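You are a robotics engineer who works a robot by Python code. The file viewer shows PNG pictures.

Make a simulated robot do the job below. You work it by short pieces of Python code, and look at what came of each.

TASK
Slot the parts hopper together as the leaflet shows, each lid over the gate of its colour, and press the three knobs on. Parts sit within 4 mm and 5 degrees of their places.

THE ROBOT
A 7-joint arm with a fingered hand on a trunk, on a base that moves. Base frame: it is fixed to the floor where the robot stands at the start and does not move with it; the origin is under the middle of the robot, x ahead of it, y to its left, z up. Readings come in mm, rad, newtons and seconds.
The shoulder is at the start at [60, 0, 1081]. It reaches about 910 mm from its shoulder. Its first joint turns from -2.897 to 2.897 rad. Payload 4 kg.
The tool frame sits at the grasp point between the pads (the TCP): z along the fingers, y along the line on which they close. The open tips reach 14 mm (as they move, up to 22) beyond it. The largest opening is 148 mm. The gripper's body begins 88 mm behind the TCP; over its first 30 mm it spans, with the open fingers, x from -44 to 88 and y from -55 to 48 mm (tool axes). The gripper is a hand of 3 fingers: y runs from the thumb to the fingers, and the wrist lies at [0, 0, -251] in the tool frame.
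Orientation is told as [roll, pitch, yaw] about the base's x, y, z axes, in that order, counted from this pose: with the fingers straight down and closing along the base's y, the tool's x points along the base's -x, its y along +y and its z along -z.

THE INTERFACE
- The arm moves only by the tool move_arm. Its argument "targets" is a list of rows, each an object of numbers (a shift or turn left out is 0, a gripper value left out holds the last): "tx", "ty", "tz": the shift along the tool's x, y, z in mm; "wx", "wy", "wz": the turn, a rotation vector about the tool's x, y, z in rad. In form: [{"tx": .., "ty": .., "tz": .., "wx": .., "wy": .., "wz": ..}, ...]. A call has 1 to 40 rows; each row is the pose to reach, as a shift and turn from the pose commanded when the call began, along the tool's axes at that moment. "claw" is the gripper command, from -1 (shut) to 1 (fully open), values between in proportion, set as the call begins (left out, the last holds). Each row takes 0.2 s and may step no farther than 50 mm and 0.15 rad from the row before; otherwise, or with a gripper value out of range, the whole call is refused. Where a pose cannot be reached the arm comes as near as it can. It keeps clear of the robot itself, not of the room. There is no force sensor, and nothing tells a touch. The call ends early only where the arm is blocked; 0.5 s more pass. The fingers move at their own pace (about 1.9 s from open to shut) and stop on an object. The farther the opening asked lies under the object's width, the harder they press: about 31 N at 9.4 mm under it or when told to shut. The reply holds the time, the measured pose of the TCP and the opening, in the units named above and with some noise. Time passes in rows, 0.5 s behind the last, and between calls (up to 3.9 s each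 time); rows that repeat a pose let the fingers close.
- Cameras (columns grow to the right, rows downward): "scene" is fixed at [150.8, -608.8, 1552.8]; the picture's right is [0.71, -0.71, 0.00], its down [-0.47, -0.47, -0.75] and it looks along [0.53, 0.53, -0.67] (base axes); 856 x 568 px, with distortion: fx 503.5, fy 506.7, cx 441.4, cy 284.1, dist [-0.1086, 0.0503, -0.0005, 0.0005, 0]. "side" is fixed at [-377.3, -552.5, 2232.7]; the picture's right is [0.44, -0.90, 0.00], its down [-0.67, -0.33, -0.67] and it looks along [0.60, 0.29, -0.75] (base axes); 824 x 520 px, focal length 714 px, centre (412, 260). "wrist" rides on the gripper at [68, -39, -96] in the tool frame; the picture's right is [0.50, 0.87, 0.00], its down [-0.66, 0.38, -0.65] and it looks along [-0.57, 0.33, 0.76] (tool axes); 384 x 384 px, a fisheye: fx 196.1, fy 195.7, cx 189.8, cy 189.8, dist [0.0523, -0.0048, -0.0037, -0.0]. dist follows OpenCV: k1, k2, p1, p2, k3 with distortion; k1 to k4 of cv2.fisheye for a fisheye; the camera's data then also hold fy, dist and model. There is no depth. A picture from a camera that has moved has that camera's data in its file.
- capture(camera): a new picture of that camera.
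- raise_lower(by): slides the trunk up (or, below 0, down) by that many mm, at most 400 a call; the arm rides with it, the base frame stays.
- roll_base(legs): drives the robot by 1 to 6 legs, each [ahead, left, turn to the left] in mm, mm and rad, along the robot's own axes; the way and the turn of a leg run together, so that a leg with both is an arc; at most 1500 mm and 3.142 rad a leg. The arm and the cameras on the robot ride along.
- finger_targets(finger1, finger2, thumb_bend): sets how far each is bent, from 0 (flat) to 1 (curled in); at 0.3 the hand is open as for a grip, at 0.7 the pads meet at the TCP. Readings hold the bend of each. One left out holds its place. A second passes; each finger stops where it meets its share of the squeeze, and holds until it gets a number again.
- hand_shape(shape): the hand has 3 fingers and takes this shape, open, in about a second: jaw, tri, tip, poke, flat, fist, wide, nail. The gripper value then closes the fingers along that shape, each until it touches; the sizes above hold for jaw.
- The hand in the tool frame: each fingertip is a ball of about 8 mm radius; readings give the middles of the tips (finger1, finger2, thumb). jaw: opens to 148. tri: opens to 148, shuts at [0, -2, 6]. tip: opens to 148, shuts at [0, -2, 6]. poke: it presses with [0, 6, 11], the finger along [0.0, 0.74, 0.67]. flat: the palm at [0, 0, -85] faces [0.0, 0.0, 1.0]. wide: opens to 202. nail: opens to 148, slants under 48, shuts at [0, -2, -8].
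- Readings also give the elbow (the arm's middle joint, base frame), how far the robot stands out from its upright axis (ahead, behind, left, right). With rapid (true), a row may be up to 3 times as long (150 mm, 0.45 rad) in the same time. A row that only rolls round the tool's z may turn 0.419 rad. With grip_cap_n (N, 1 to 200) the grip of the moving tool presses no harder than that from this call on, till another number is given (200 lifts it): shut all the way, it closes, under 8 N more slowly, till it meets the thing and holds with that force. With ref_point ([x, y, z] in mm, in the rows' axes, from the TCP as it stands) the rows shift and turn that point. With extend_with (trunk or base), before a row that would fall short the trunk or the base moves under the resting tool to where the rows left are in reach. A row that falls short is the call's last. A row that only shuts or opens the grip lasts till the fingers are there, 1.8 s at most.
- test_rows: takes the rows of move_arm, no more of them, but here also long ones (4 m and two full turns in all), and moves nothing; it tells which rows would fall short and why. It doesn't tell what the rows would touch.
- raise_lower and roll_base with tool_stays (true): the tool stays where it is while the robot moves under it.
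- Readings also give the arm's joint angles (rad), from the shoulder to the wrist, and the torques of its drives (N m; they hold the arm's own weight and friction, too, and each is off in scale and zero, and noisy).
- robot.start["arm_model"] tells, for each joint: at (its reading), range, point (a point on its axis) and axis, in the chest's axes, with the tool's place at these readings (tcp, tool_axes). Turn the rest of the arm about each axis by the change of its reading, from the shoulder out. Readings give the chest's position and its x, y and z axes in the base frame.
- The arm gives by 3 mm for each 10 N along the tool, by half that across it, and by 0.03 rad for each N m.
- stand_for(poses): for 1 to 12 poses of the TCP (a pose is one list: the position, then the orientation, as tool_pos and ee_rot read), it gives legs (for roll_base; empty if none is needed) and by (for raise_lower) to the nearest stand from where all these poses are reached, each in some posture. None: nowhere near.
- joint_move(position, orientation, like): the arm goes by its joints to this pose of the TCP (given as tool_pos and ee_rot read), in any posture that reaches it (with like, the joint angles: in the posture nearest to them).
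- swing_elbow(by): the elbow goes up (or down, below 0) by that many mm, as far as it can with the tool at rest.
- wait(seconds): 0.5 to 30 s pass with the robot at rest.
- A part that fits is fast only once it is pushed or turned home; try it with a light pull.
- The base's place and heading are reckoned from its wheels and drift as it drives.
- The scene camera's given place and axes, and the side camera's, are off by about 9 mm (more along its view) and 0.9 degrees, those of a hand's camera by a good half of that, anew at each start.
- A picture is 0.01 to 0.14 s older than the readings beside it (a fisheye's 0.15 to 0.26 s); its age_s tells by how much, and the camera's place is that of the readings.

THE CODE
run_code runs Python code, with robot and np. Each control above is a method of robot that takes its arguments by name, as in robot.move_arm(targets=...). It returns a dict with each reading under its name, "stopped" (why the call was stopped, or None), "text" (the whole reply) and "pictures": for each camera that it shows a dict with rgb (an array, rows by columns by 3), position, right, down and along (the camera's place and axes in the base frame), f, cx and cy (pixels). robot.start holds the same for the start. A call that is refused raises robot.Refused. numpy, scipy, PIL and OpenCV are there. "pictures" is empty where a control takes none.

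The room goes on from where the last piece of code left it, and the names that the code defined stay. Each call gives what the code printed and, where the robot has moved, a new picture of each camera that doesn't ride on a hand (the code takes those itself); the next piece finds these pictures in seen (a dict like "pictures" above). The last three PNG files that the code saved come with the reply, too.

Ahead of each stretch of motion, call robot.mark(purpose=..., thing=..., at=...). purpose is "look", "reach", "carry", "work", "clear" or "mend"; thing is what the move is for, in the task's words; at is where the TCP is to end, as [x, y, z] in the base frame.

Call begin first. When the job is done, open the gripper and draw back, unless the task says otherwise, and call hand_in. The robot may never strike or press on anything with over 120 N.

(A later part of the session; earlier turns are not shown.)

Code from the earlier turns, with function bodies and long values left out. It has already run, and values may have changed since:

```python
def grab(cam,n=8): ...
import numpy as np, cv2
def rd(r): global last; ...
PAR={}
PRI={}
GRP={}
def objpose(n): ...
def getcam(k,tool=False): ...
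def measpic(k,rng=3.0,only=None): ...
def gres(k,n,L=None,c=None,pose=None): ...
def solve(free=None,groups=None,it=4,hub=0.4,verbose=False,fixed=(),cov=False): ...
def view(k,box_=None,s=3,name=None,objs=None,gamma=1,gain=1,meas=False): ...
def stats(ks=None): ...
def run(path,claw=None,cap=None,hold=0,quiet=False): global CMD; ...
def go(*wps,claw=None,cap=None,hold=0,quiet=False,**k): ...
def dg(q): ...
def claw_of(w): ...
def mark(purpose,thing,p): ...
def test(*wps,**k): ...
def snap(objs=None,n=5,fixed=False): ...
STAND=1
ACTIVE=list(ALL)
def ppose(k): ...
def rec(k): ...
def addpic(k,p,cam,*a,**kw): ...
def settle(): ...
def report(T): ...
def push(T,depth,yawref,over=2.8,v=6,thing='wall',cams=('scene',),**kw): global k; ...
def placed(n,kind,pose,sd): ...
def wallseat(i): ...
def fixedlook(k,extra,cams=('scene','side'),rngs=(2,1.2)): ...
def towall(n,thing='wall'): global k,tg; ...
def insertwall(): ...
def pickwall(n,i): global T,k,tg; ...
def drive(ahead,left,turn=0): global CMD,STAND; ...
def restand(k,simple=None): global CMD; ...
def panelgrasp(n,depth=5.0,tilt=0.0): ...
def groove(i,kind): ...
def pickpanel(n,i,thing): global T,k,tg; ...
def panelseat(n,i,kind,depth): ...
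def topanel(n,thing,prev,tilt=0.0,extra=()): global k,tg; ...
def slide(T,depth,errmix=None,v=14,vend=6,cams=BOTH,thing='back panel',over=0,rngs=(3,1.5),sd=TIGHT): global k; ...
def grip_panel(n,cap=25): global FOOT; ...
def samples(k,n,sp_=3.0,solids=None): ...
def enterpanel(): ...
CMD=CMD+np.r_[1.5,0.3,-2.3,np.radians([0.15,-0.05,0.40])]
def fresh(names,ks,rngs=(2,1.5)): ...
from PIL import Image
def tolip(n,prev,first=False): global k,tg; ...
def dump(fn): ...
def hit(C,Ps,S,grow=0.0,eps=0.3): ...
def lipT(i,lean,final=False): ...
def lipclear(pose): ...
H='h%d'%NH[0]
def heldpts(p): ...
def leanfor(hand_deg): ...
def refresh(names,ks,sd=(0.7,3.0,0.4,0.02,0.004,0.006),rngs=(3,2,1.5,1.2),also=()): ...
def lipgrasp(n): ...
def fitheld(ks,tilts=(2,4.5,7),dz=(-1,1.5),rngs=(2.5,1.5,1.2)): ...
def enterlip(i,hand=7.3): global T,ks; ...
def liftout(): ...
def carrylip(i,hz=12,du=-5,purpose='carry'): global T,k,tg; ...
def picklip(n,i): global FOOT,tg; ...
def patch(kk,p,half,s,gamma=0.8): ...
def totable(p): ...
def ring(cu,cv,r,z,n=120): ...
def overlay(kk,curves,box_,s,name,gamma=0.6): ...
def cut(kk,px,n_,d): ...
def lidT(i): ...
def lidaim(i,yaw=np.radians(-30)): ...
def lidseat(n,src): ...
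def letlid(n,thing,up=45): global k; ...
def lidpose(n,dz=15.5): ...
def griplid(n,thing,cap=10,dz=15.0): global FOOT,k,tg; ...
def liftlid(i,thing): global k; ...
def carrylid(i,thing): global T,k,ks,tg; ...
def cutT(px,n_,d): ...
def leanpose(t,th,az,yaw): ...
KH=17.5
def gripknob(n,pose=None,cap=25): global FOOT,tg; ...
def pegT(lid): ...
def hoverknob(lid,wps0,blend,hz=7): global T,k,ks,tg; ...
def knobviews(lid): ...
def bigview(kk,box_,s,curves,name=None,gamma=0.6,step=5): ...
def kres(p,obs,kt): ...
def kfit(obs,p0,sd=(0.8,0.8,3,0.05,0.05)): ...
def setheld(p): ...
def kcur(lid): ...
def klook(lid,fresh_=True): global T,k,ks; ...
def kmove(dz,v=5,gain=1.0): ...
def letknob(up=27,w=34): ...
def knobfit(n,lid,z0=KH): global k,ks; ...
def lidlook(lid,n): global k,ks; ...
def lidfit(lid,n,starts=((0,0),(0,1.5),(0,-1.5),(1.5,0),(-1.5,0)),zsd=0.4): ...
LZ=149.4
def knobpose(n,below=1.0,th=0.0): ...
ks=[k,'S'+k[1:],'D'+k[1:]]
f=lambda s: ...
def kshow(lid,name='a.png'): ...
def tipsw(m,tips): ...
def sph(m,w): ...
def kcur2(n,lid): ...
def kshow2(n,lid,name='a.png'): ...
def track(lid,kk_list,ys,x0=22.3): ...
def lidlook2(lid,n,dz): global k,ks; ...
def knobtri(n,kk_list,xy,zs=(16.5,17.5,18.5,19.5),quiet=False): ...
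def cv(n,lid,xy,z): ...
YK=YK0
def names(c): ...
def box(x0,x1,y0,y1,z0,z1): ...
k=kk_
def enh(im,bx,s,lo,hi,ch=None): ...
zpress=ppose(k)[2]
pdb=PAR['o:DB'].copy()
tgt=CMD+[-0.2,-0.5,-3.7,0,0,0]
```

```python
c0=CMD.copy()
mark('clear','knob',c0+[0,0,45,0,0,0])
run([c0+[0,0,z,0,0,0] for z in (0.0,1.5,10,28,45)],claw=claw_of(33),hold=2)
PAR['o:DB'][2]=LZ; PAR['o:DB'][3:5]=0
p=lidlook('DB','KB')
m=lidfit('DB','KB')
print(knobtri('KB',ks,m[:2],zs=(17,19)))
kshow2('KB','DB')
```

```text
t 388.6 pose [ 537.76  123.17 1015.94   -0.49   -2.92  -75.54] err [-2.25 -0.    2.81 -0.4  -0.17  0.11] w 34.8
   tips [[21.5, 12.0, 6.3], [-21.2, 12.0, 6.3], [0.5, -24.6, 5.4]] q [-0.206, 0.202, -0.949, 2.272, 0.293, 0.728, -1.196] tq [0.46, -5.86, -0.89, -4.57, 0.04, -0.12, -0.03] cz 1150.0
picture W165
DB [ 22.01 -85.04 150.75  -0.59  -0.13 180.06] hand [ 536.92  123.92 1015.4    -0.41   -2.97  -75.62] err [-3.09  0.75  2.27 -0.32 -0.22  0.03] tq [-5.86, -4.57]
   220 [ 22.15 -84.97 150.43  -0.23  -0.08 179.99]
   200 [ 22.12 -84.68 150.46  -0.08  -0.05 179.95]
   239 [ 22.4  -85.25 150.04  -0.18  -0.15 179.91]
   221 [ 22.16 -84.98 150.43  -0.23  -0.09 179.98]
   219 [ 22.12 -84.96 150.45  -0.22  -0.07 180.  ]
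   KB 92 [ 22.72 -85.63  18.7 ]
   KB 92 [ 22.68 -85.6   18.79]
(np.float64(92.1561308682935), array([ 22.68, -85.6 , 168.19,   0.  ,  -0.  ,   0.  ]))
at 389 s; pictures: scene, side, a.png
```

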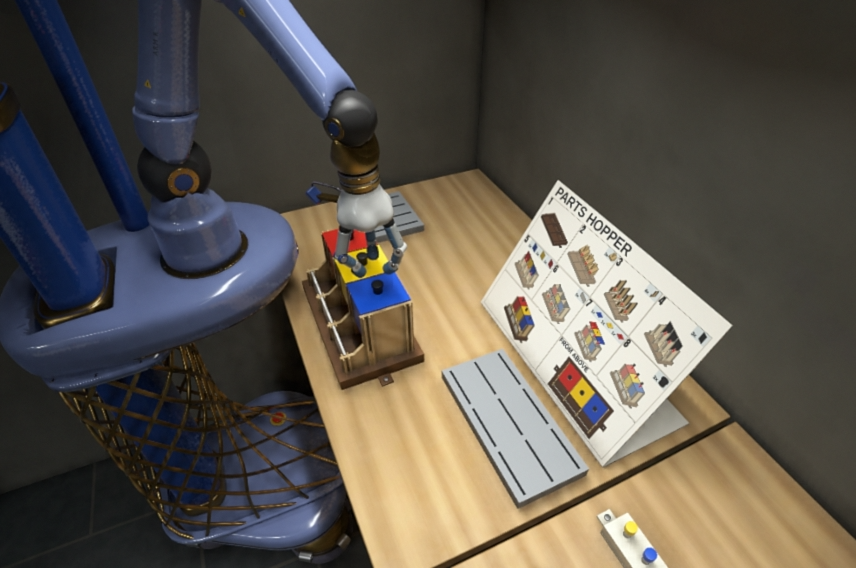

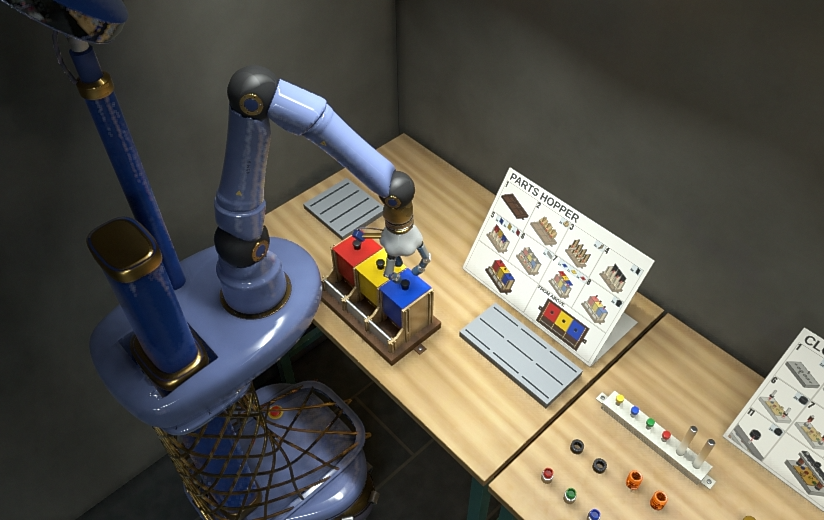

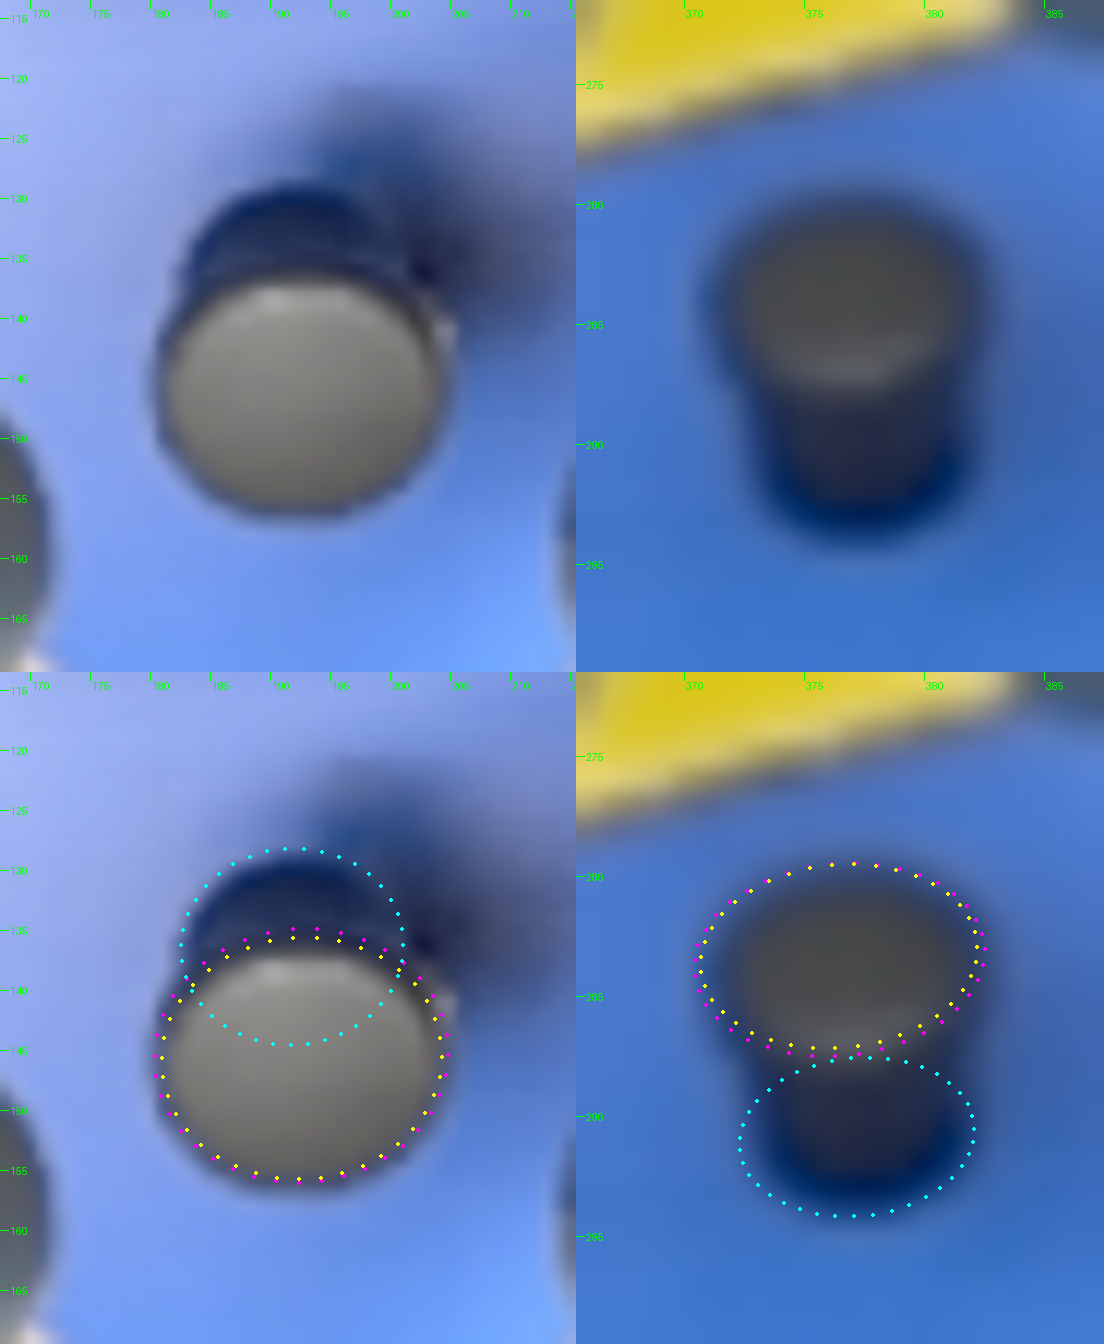

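```python
w1=CMD+[6,14,35,0,0,0]; w2=np.r_[580,320,1110,0,0,YK]
test(w1,w2)
mark('clear','parts hopper',w2)
go(w1,w2,claw=1,blend=25,vend=8,hold=2)
```

```text
8 rows: every row is in reach
fingertips at the last pose, as now bent (base frame): [[665.0, 122.0, 1104.0], [661.0, 80.0, 1105.0], [626.0, 105.0, 1105.0]]
t 390.8 pose [ 577.88  322.33 1110.16   -0.45   -0.3   -76.26] err [-2.12  2.33  0.16 -0.45 -0.3  -0.26] w 147.5
   tips [[70.3, 41.0, 6.2], [-70.2, 40.5, 5.9], [0.1, -81.9, 5.9]] q [-0.611, -0.108, -0.585, 2.175, -0.079, 1.054, -0.169] tq [0.52, -4.26, 0.24, -5.48, 0.05, -0.09, -0.04] cz 1150.0
at 391 s; pictures: scene, side
```

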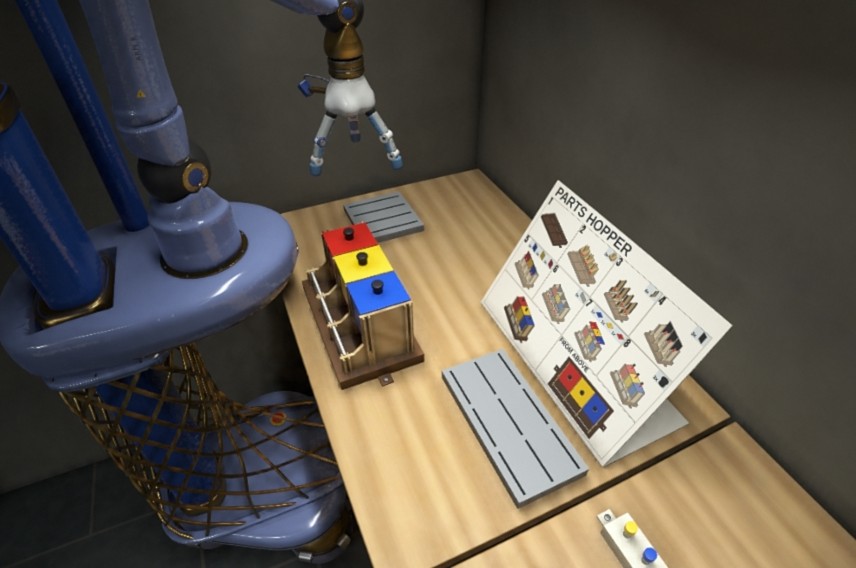

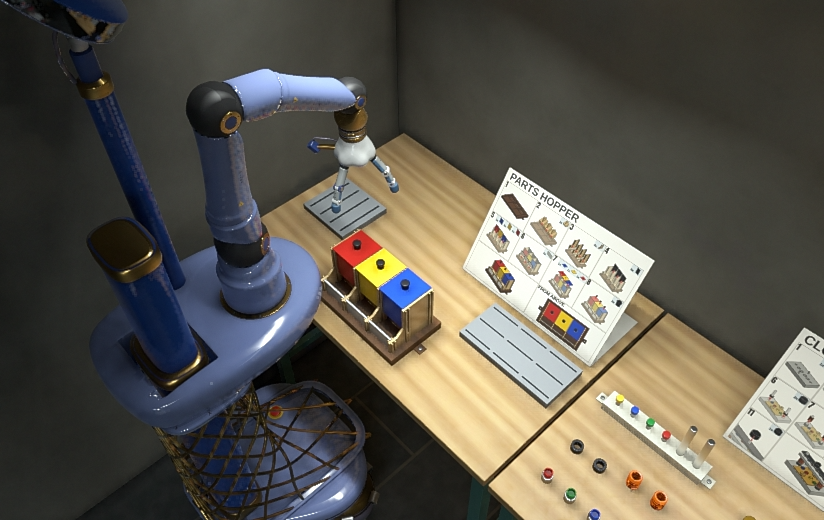

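```python
for l,n in (('DR','KR'),('DY','KY'),('DB','KB')):
    PAR['o:'+l][2]=LZ; PAR['o:'+l][3:5]=0; PAR['o:'+n][:3]=PAR['o:'+l][:3]+[0,0,18.2]
k=snap(list(ACTIVE)); rec(k); ks=[k,'S'+k[1:],'D'+k[1:]]
addpic(ks[1],grab('scene',12),'scene',last,STAND,list(ACTIVE),k); addpic(ks[2],grab('side',12),'side',last,STAND,list(ACTIVE),k)
oth=[o for o in ACTIVE if o[0]!='K']
for r_ in (3,2,1.2):
    measpic(k,r_,only=oth); solve(['p:'+k],[g for g in GRP if g[0]==k],it=3)
for kk in ks[1:]: measpic(kk,1.5,only=oth)
stats(ks)
for l,n in (('DR','KR'),('DY','KY'),('DB','KB')):
    print(l); m=lidfit(l,n,zsd=1.0); knobtri(n,ks,m[:2],zs=(17,19))
view(k,(60,20,300,220),5,'a.png',[])
view(ks[1],(290,210,440,400),6,'b.png',[])
view(ks[2],(310,220,450,370),7,'c.png',[])
```

```text
picture W166
W166 base:111/111/0.30 rackW:139/139/0.15 rackP:67/67/0.13 A0:9/9/0.36 A1:14/14/0.18 A2:11/12/0.25 A3:65/67/0.22 L1:23/23/0.24 L2:39/39/0.31 DB:52/52/0.46 DY:82/82/0.40 DR:99/99/0.23
S166 base:164/173/0.22 rackW:76/76/0.06 rackP:218/218/0.17 A0:232/232/0.23 A1:63/76/0.28 A2:78/83/0.37 A3:65/74/0.30 G0:9/10/0.19 G2:9/10/0.51 G1:4/4/0.20 L0:24/24/0.21 L1:19/19/0.21 L2:18/20/0.30 DB:76/76/0.22 DY:54/54/0.08 DR:61/62/0.23
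D166 base:146/155/0.20 rackW:86/86/0.09 rackP:154/154/0.15 R2:5/5/0.44 R0:6/6/0.72 R1:4/4/0.74 A0:138/138/0.21 A1:59/59/0.25 A2:59/59/0.19 A3:58/58/0.28 G0:7/7/0.22 G2:6/6/0.09 G1:7/7/0.07 L0:23/23/0.30 L1:16/16/0.25 L2:21/21/0.29 DB:59/59/0.19 DY:56/56/0.26 DR:54/54/0.41
DR
   177 [ 22.74  85.01 148.74   0.43   0.05  -0.38]
   182 [ 22.74  85.02 148.75   0.43   0.05  -0.38]
   177 [ 22.74  85.   148.73   0.43   0.05  -0.37]
   177 [ 22.74  85.01 148.74   0.43   0.05  -0.38]
   177 [ 22.73  85.01 148.75   0.43   0.05  -0.38]
   KR 92 [22.43 85.75 18.51]
   KR 92 [22.43 85.78 18.61]
DY
   181 [ 22.65  -0.44 150.04   0.14  -0.06  -0.54]
   190 [ 22.61  -0.03 150.29  -0.13  -0.08  -0.54]
   182 [ 22.65  -0.45 150.04   0.14  -0.05  -0.54]
   181 [ 22.65  -0.44 150.04   0.14  -0.05  -0.54]
   181 [ 22.64  -0.44 150.04   0.14  -0.06  -0.54]
   KY 67 [22.58 -0.24 17.41]
   KY 68 [22.58 -0.12 17.6 ]
DB
   145 [ 22.32 -83.57 150.22   0.35  -0.01 179.55]
   144 [ 22.31 -83.49 150.27   0.36  -0.04 179.47]
   168 [ 22.38 -84.98 149.98  -0.19   0.   180.03]
   145 [ 22.33 -83.57 150.21   0.35  -0.01 179.55]
   145 [ 22.31 -83.57 150.22   0.35  -0.01 179.55]
   KB 96 [ 22.61 -86.49  19.97]
   KB 91 [ 22.56 -86.72  20.54]
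at 391 s; pictures: a.png, b.png, c.png
```

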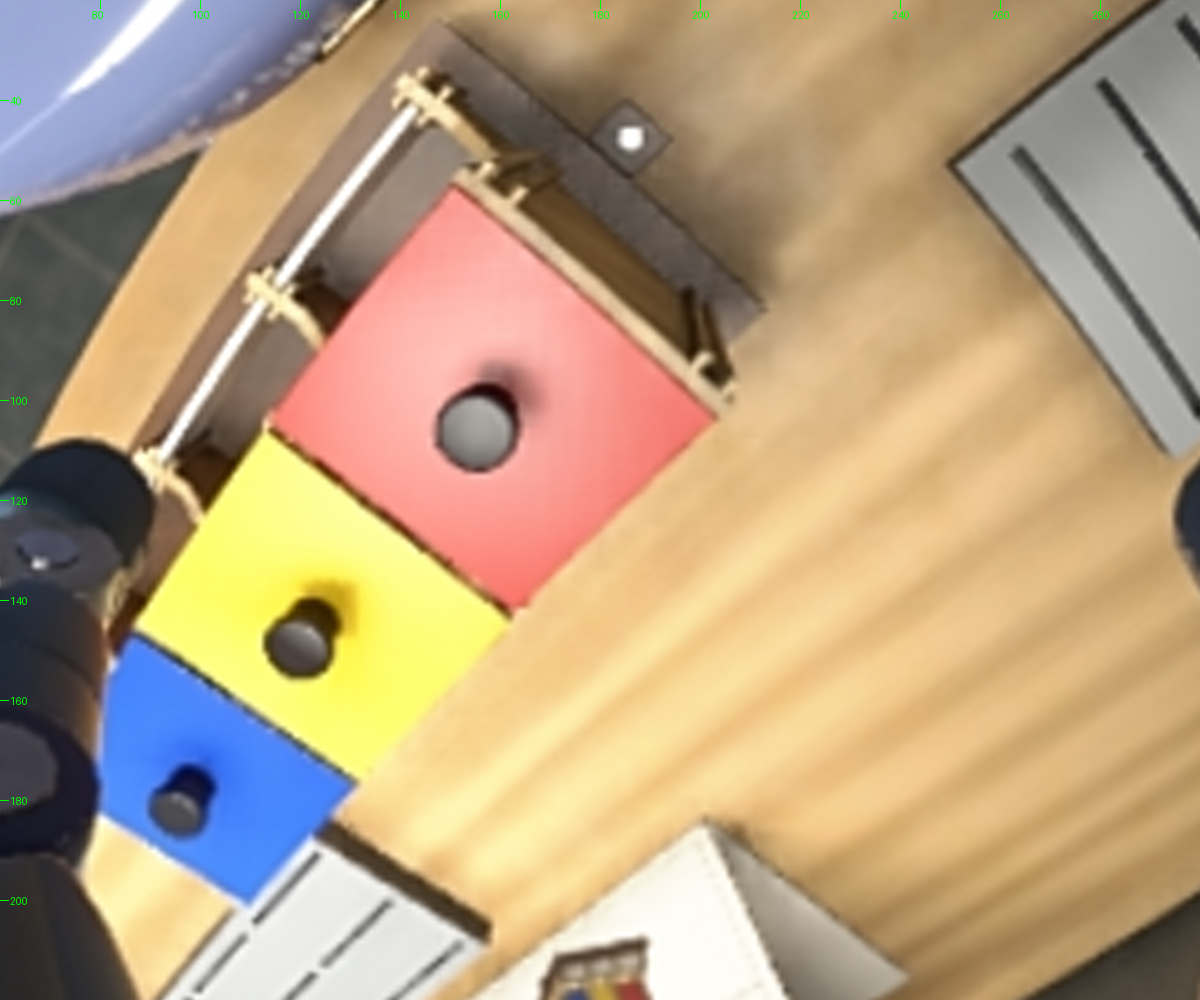

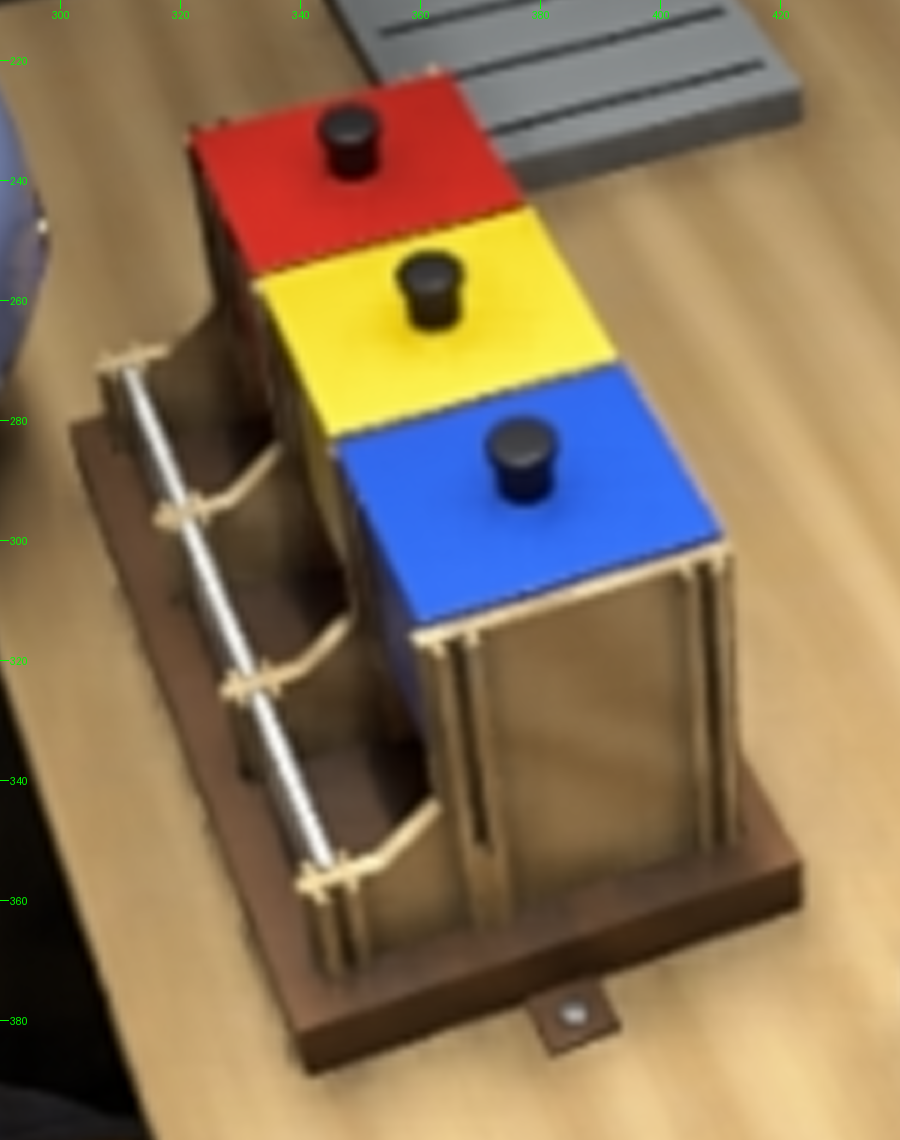

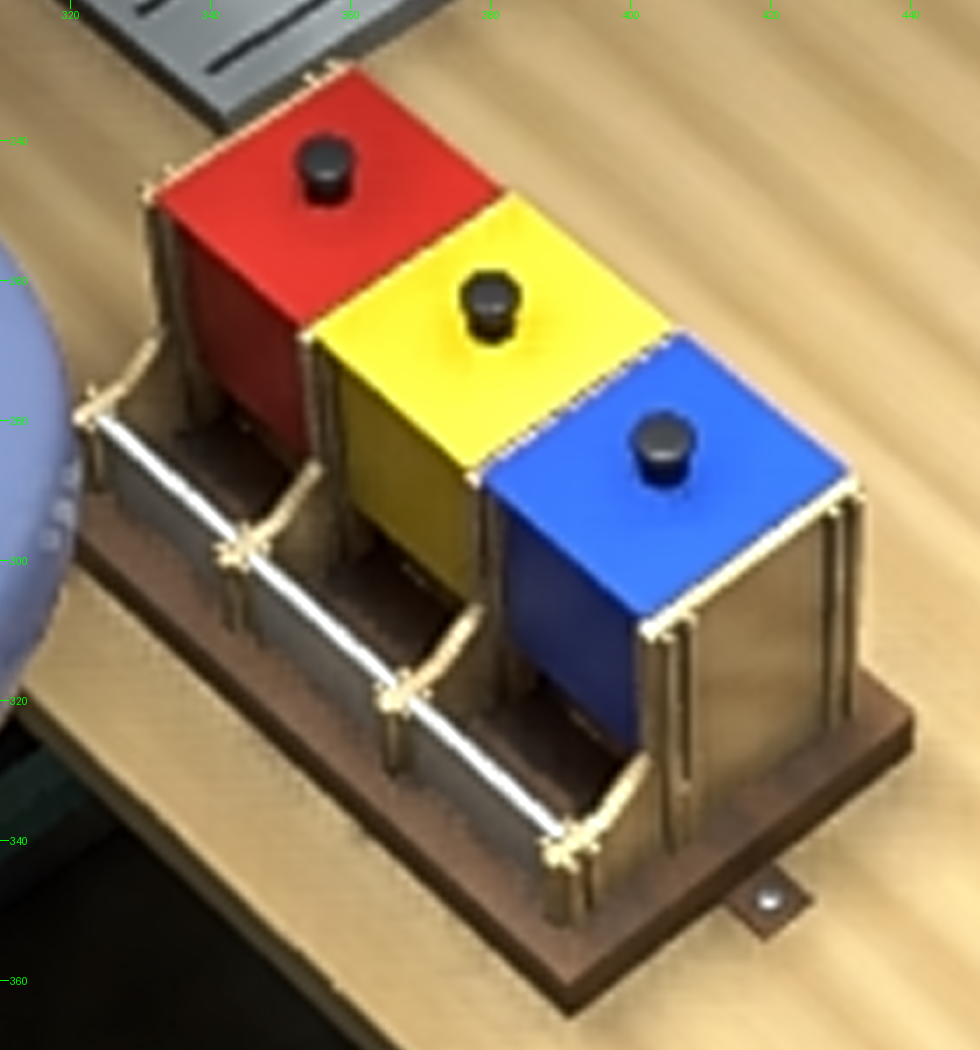

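```python
def bxk(kk,xy,hw,hh):
    Rb,tb=objpose('base'); u_,v_=getcam(kk).proj((tb+Rb@np.r_[xy,LZ+9])[None])[0].round().astype(int); return (u_-hw,v_-hh,u_+hw,v_+hh)
XY={'KR':[22.5,85.7],'KY':[22.6,-0.1],'KB':[22.5,-85.5]}
for kk,nm,hw in ((ks[0],'a.png',12),(ks[1],'b.png',10),(ks[2],'c.png',8)):
    rr=[np.hstack([bigview(kk,bxk(kk,xy,hw,hw),int(200/hw),cv('','',xy,18.2) if c_ else []) for xy in XY.values()]) for c_ in (0,1)]
    Image.fromarray(np.vstack(rr)).save(nm)
for lst in (['W165','W166'],['W165','S166','D166'],['W165','W166','S166','D166'],['S166','D166']):
    print(lst); knobtri('KB',lst,XY['KB'],zs=(17,19))
for lst in (['W165','W166'],['W165','W166','S166','D166']):
    print(lst); knobtri('KY',lst,XY['KY'],zs=(17,19)); knobtri('KR',lst,XY['KR'],zs=(17,19))
```

```text
['W165', 'W166']
   KB 62 [ 22.67 -85.6   18.79]
   KB 62 [ 22.63 -85.56  18.9 ]
['W165', 'S166', 'D166']
   KB 93 [ 22.71 -85.63  18.72]
   KB 93 [ 22.67 -85.6   18.8 ]
['W165', 'W166', 'S166', 'D166']
   KB 127 [ 22.68 -85.61  18.79]
   KB 127 [ 22.65 -85.58  18.86]
['S166', 'D166']
   KB 65 [ 22.71 -86.41  19.72]
   KB 64 [ 22.37 -87.08  20.8 ]
['W165', 'W166']
   KY 60 [22.7   0.13 18.31]
   KY 60 [22.7   0.12 18.33]
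   KR 36 [22.43 85.83 18.62]
   KR 36 [22.43 85.83 18.63]
['W165', 'W166', 'S166', 'D166']
   KY 124 [22.75  0.13 18.23]
   KY 124 [22.74  0.13 18.25]
   KR 102 [22.41 85.82 18.63]
   KR 102 [22.41 85.82 18.64]
at 391 s; pictures: a.png, b.png, c.png
```

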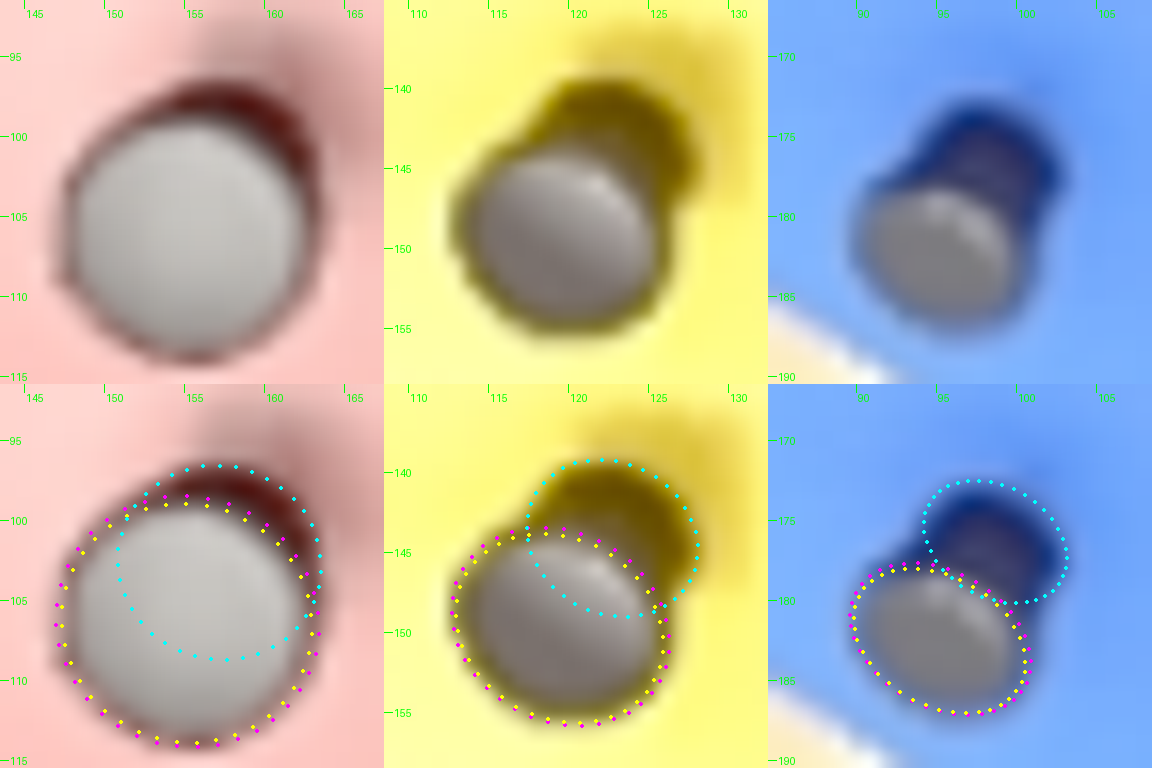

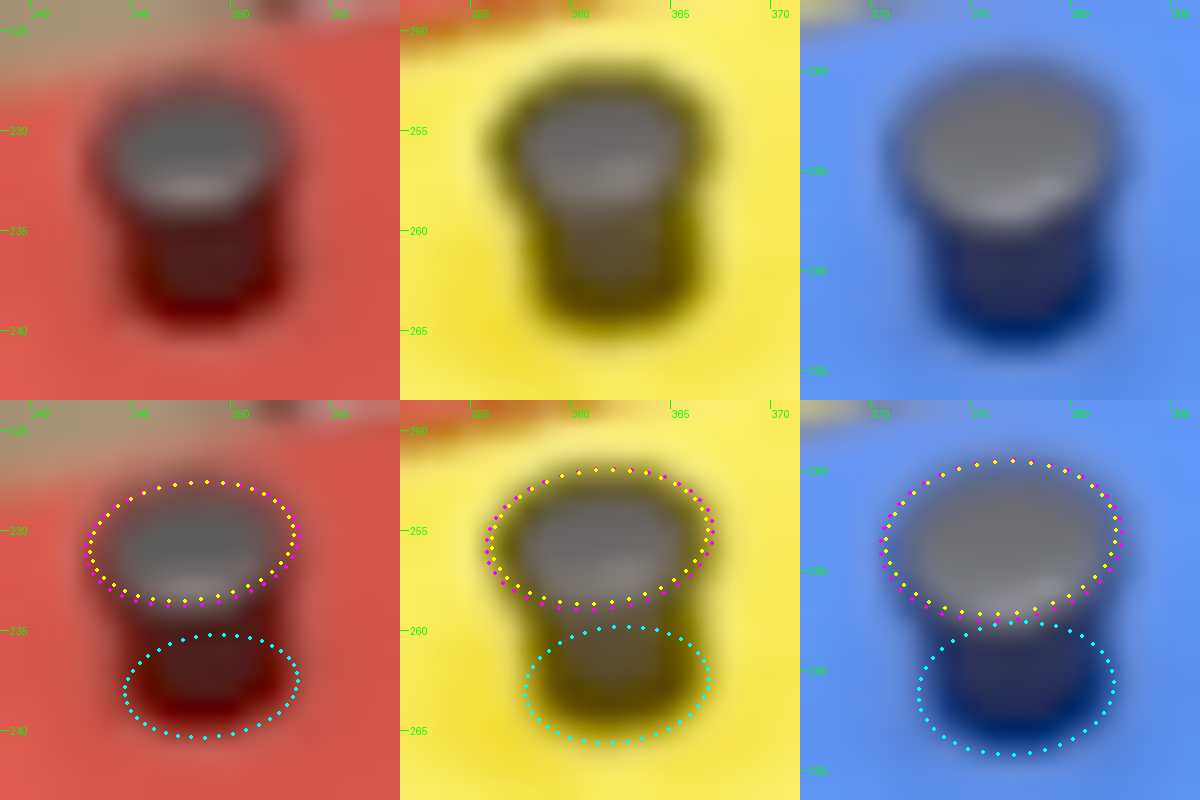

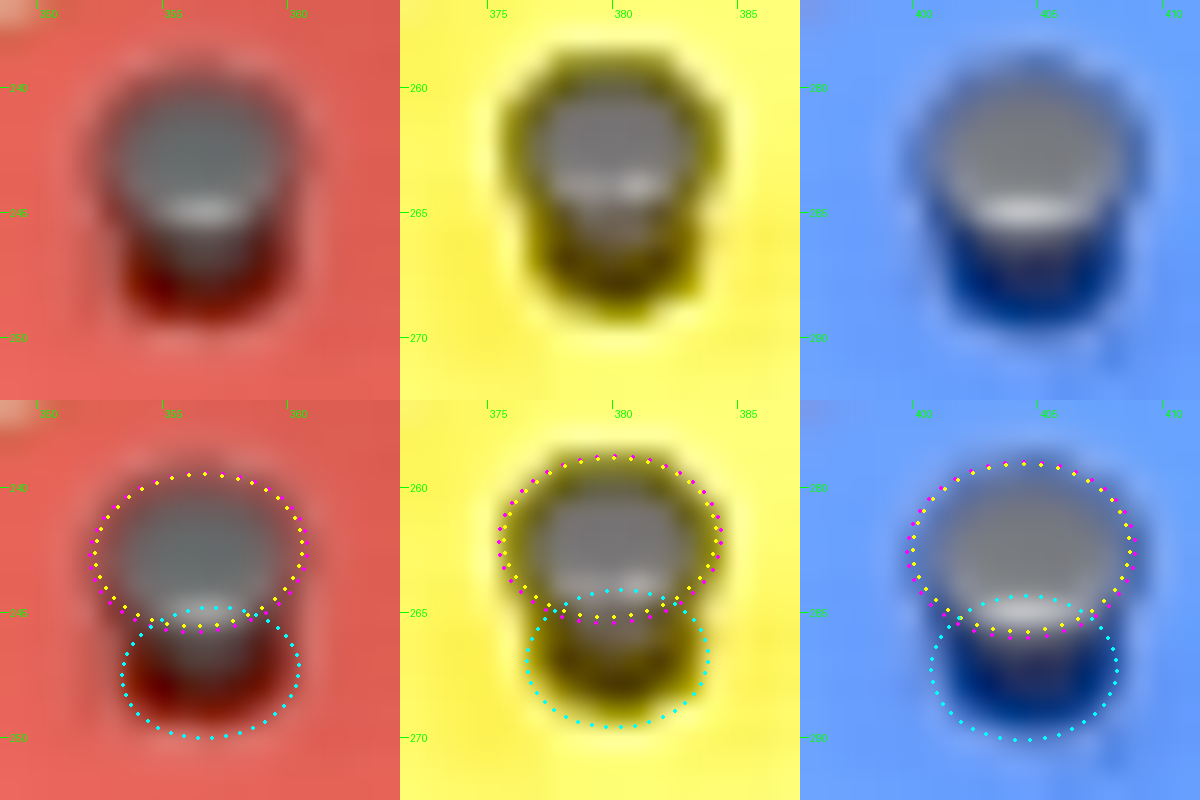

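```python
use=['W165','W166','S166','D166']
names_=['A0','A1','A2','A3','G0','G1','G2','L0','L1','L2','B0','B1','B2','R0','R1','R2']
for n in names_:
    old=PAR['o:'+n].copy()
    for g in [g for g in GRP if g[1]==n]: del GRP[g]
    PRI['o:'+n]=(old.copy(),np.array([1.5,1.5,1.5,0.02,0.02,0.02]))
    cnt=0
    for r_ in (2.5,1.5,1.2):
        [measpic(kk,r_,only=[n]) for kk in use]; gs=[g for g in GRP if g[0] in use and g[1]==n]
        if gs: solve(['o:'+n],gs,it=3); cnt=sum(len(np.asarray(gres(*g))) for g in gs)
    print(n,cnt,'was',dg(old),'now',dg(PAR['o:'+n]))
view('S166',(480,170,740,470),4,'a.png',[])
view('W165',(0,0,384,384),3,'b.png',[])
```

```text
A0 485 was [  -0.43 -128.68  145.99   -0.11   -0.12   -0.1 ] now [   0.02 -129.02  145.54    0.01    0.26    0.05]
A1 174 was [  0.31 -42.51 146.5   -0.33  -0.08   0.14] now [  0.41 -42.54 146.67  -0.22  -0.02   0.33]
A2 163 was [  0.21  43.   146.07  -0.07   0.     0.09] now [  0.51  42.46 146.82   0.05   0.03  -0.32]
A3 200 was [  0.14 128.71 145.74   0.06  -0.08  -0.02] now [  0.17 129.02 146.52  -0.13  -0.34   0.13]
G0 33 was [-15.03 -86.37 145.27  -0.1    0.12  -0.36] now [-14.38 -87.07 144.9   -0.53   0.79  -0.69]
G1 29 was [-15.2   -0.15 145.29  -0.17   0.07  -0.15] now [-15.23  -0.15 145.02  -0.11   0.09  -0.09]
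G2 14 was [-14.93  86.74 145.39   0.     0.    -0.2 ] now [-14.73  86.45 145.07  -0.24   0.02  -0.85]
L0 101 was [-60.2  -86.47  61.74   0.31   0.07   0.01] now [-60.07 -85.96  61.25   0.27  -0.1   -0.06]
L1 114 was [-59.89  -0.43  60.69   0.01  -0.01   0.15] now [-60.06   0.05  61.56   0.04  -0.25   0.09]
L2 75 was [-59.85  85.31  62.48  -0.05  -0.06  -0.25] now [-59.37  85.3   61.68  -0.16   0.08  -0.14]
B0 0 was [ 59.66 -85.46 145.28   0.01   0.02  -0.54] now [ 59.66 -85.46 145.28   0.01   0.02  -0.54]
B1 0 was [ 60.31  -0.23 144.49  -0.01   0.09   0.18] now [ 60.31  -0.23 144.49  -0.01   0.09   0.18]
B2 0 was [ 60.73  85.77 144.23   0.09   0.1    0.23] now [ 60.73  85.77 144.23   0.09   0.1    0.23]
R0 5 was [ 22.86 -86.52   6.16  -0.1   -0.16  -0.03] now [ 21.58 -86.7    5.46  -0.13  -0.6    0.07]
R1 4 was [22.63  0.17  6.27 -0.01 -0.24 -0.16] now [23.04  0.16  6.47  0.14 -0.1  -0.48]
R2 5 was [22.3  86.17  6.11  0.09  0.02  0.25] now [21.3  86.27  5.72  0.12 -0.28  0.19]
at 391 s; pictures: a.png, b.png
```

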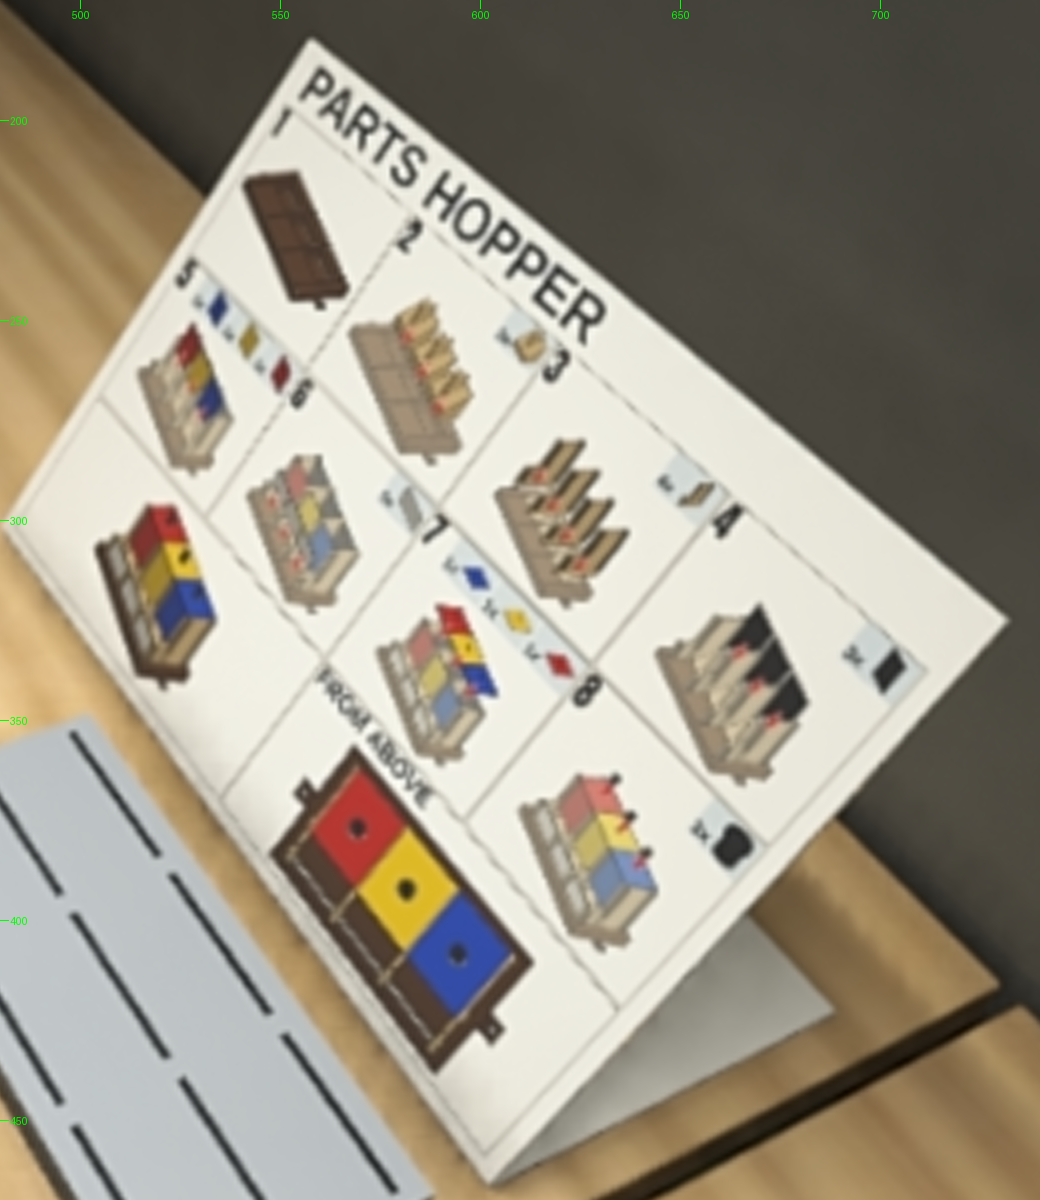

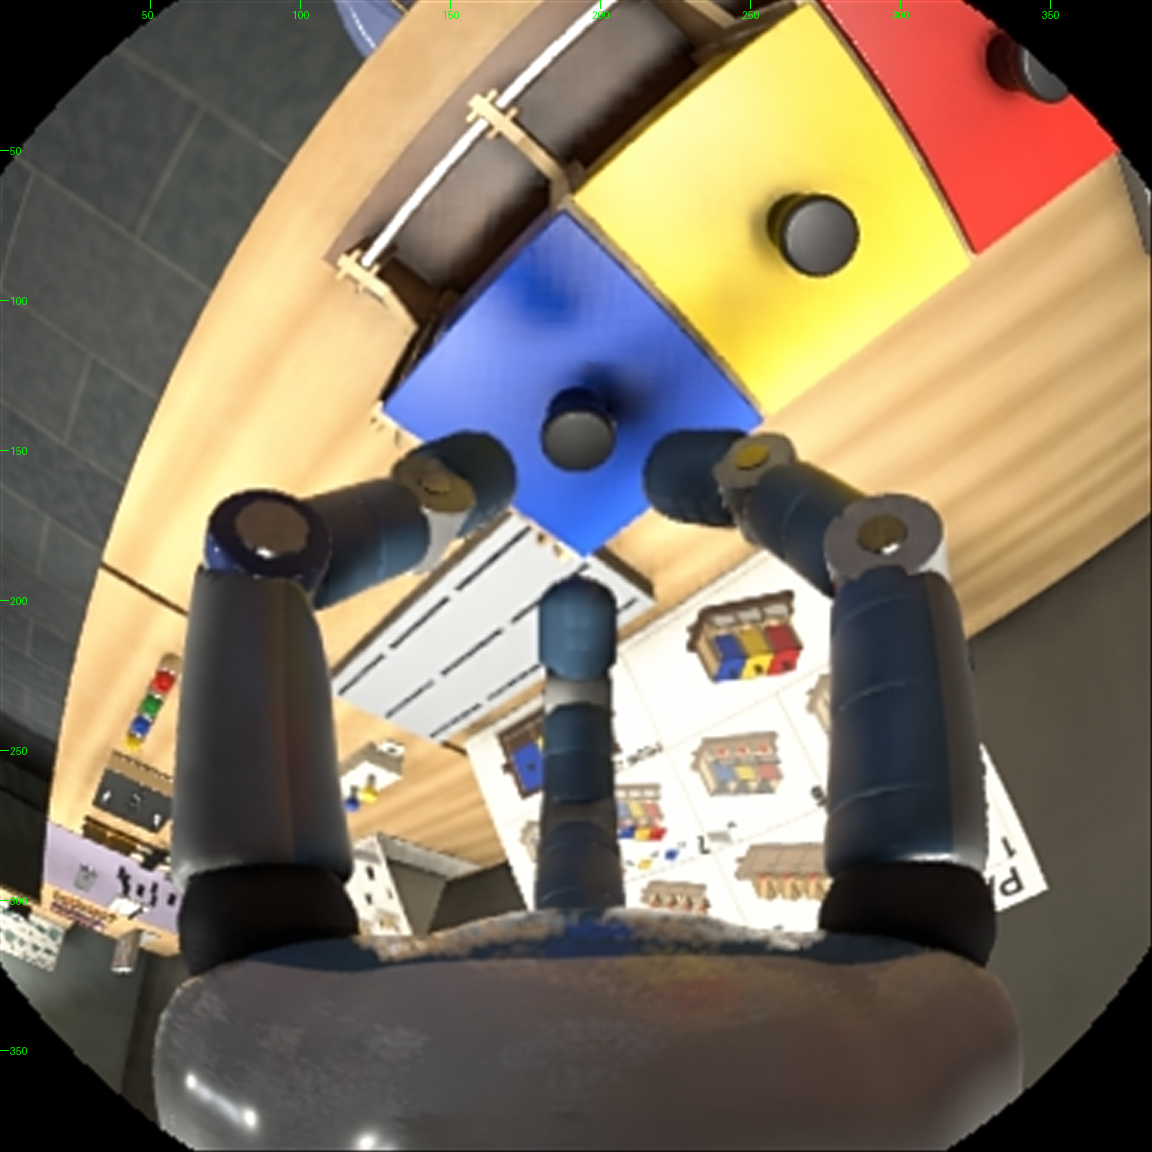

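Request:
hand_in()

```text
Handed in.
```

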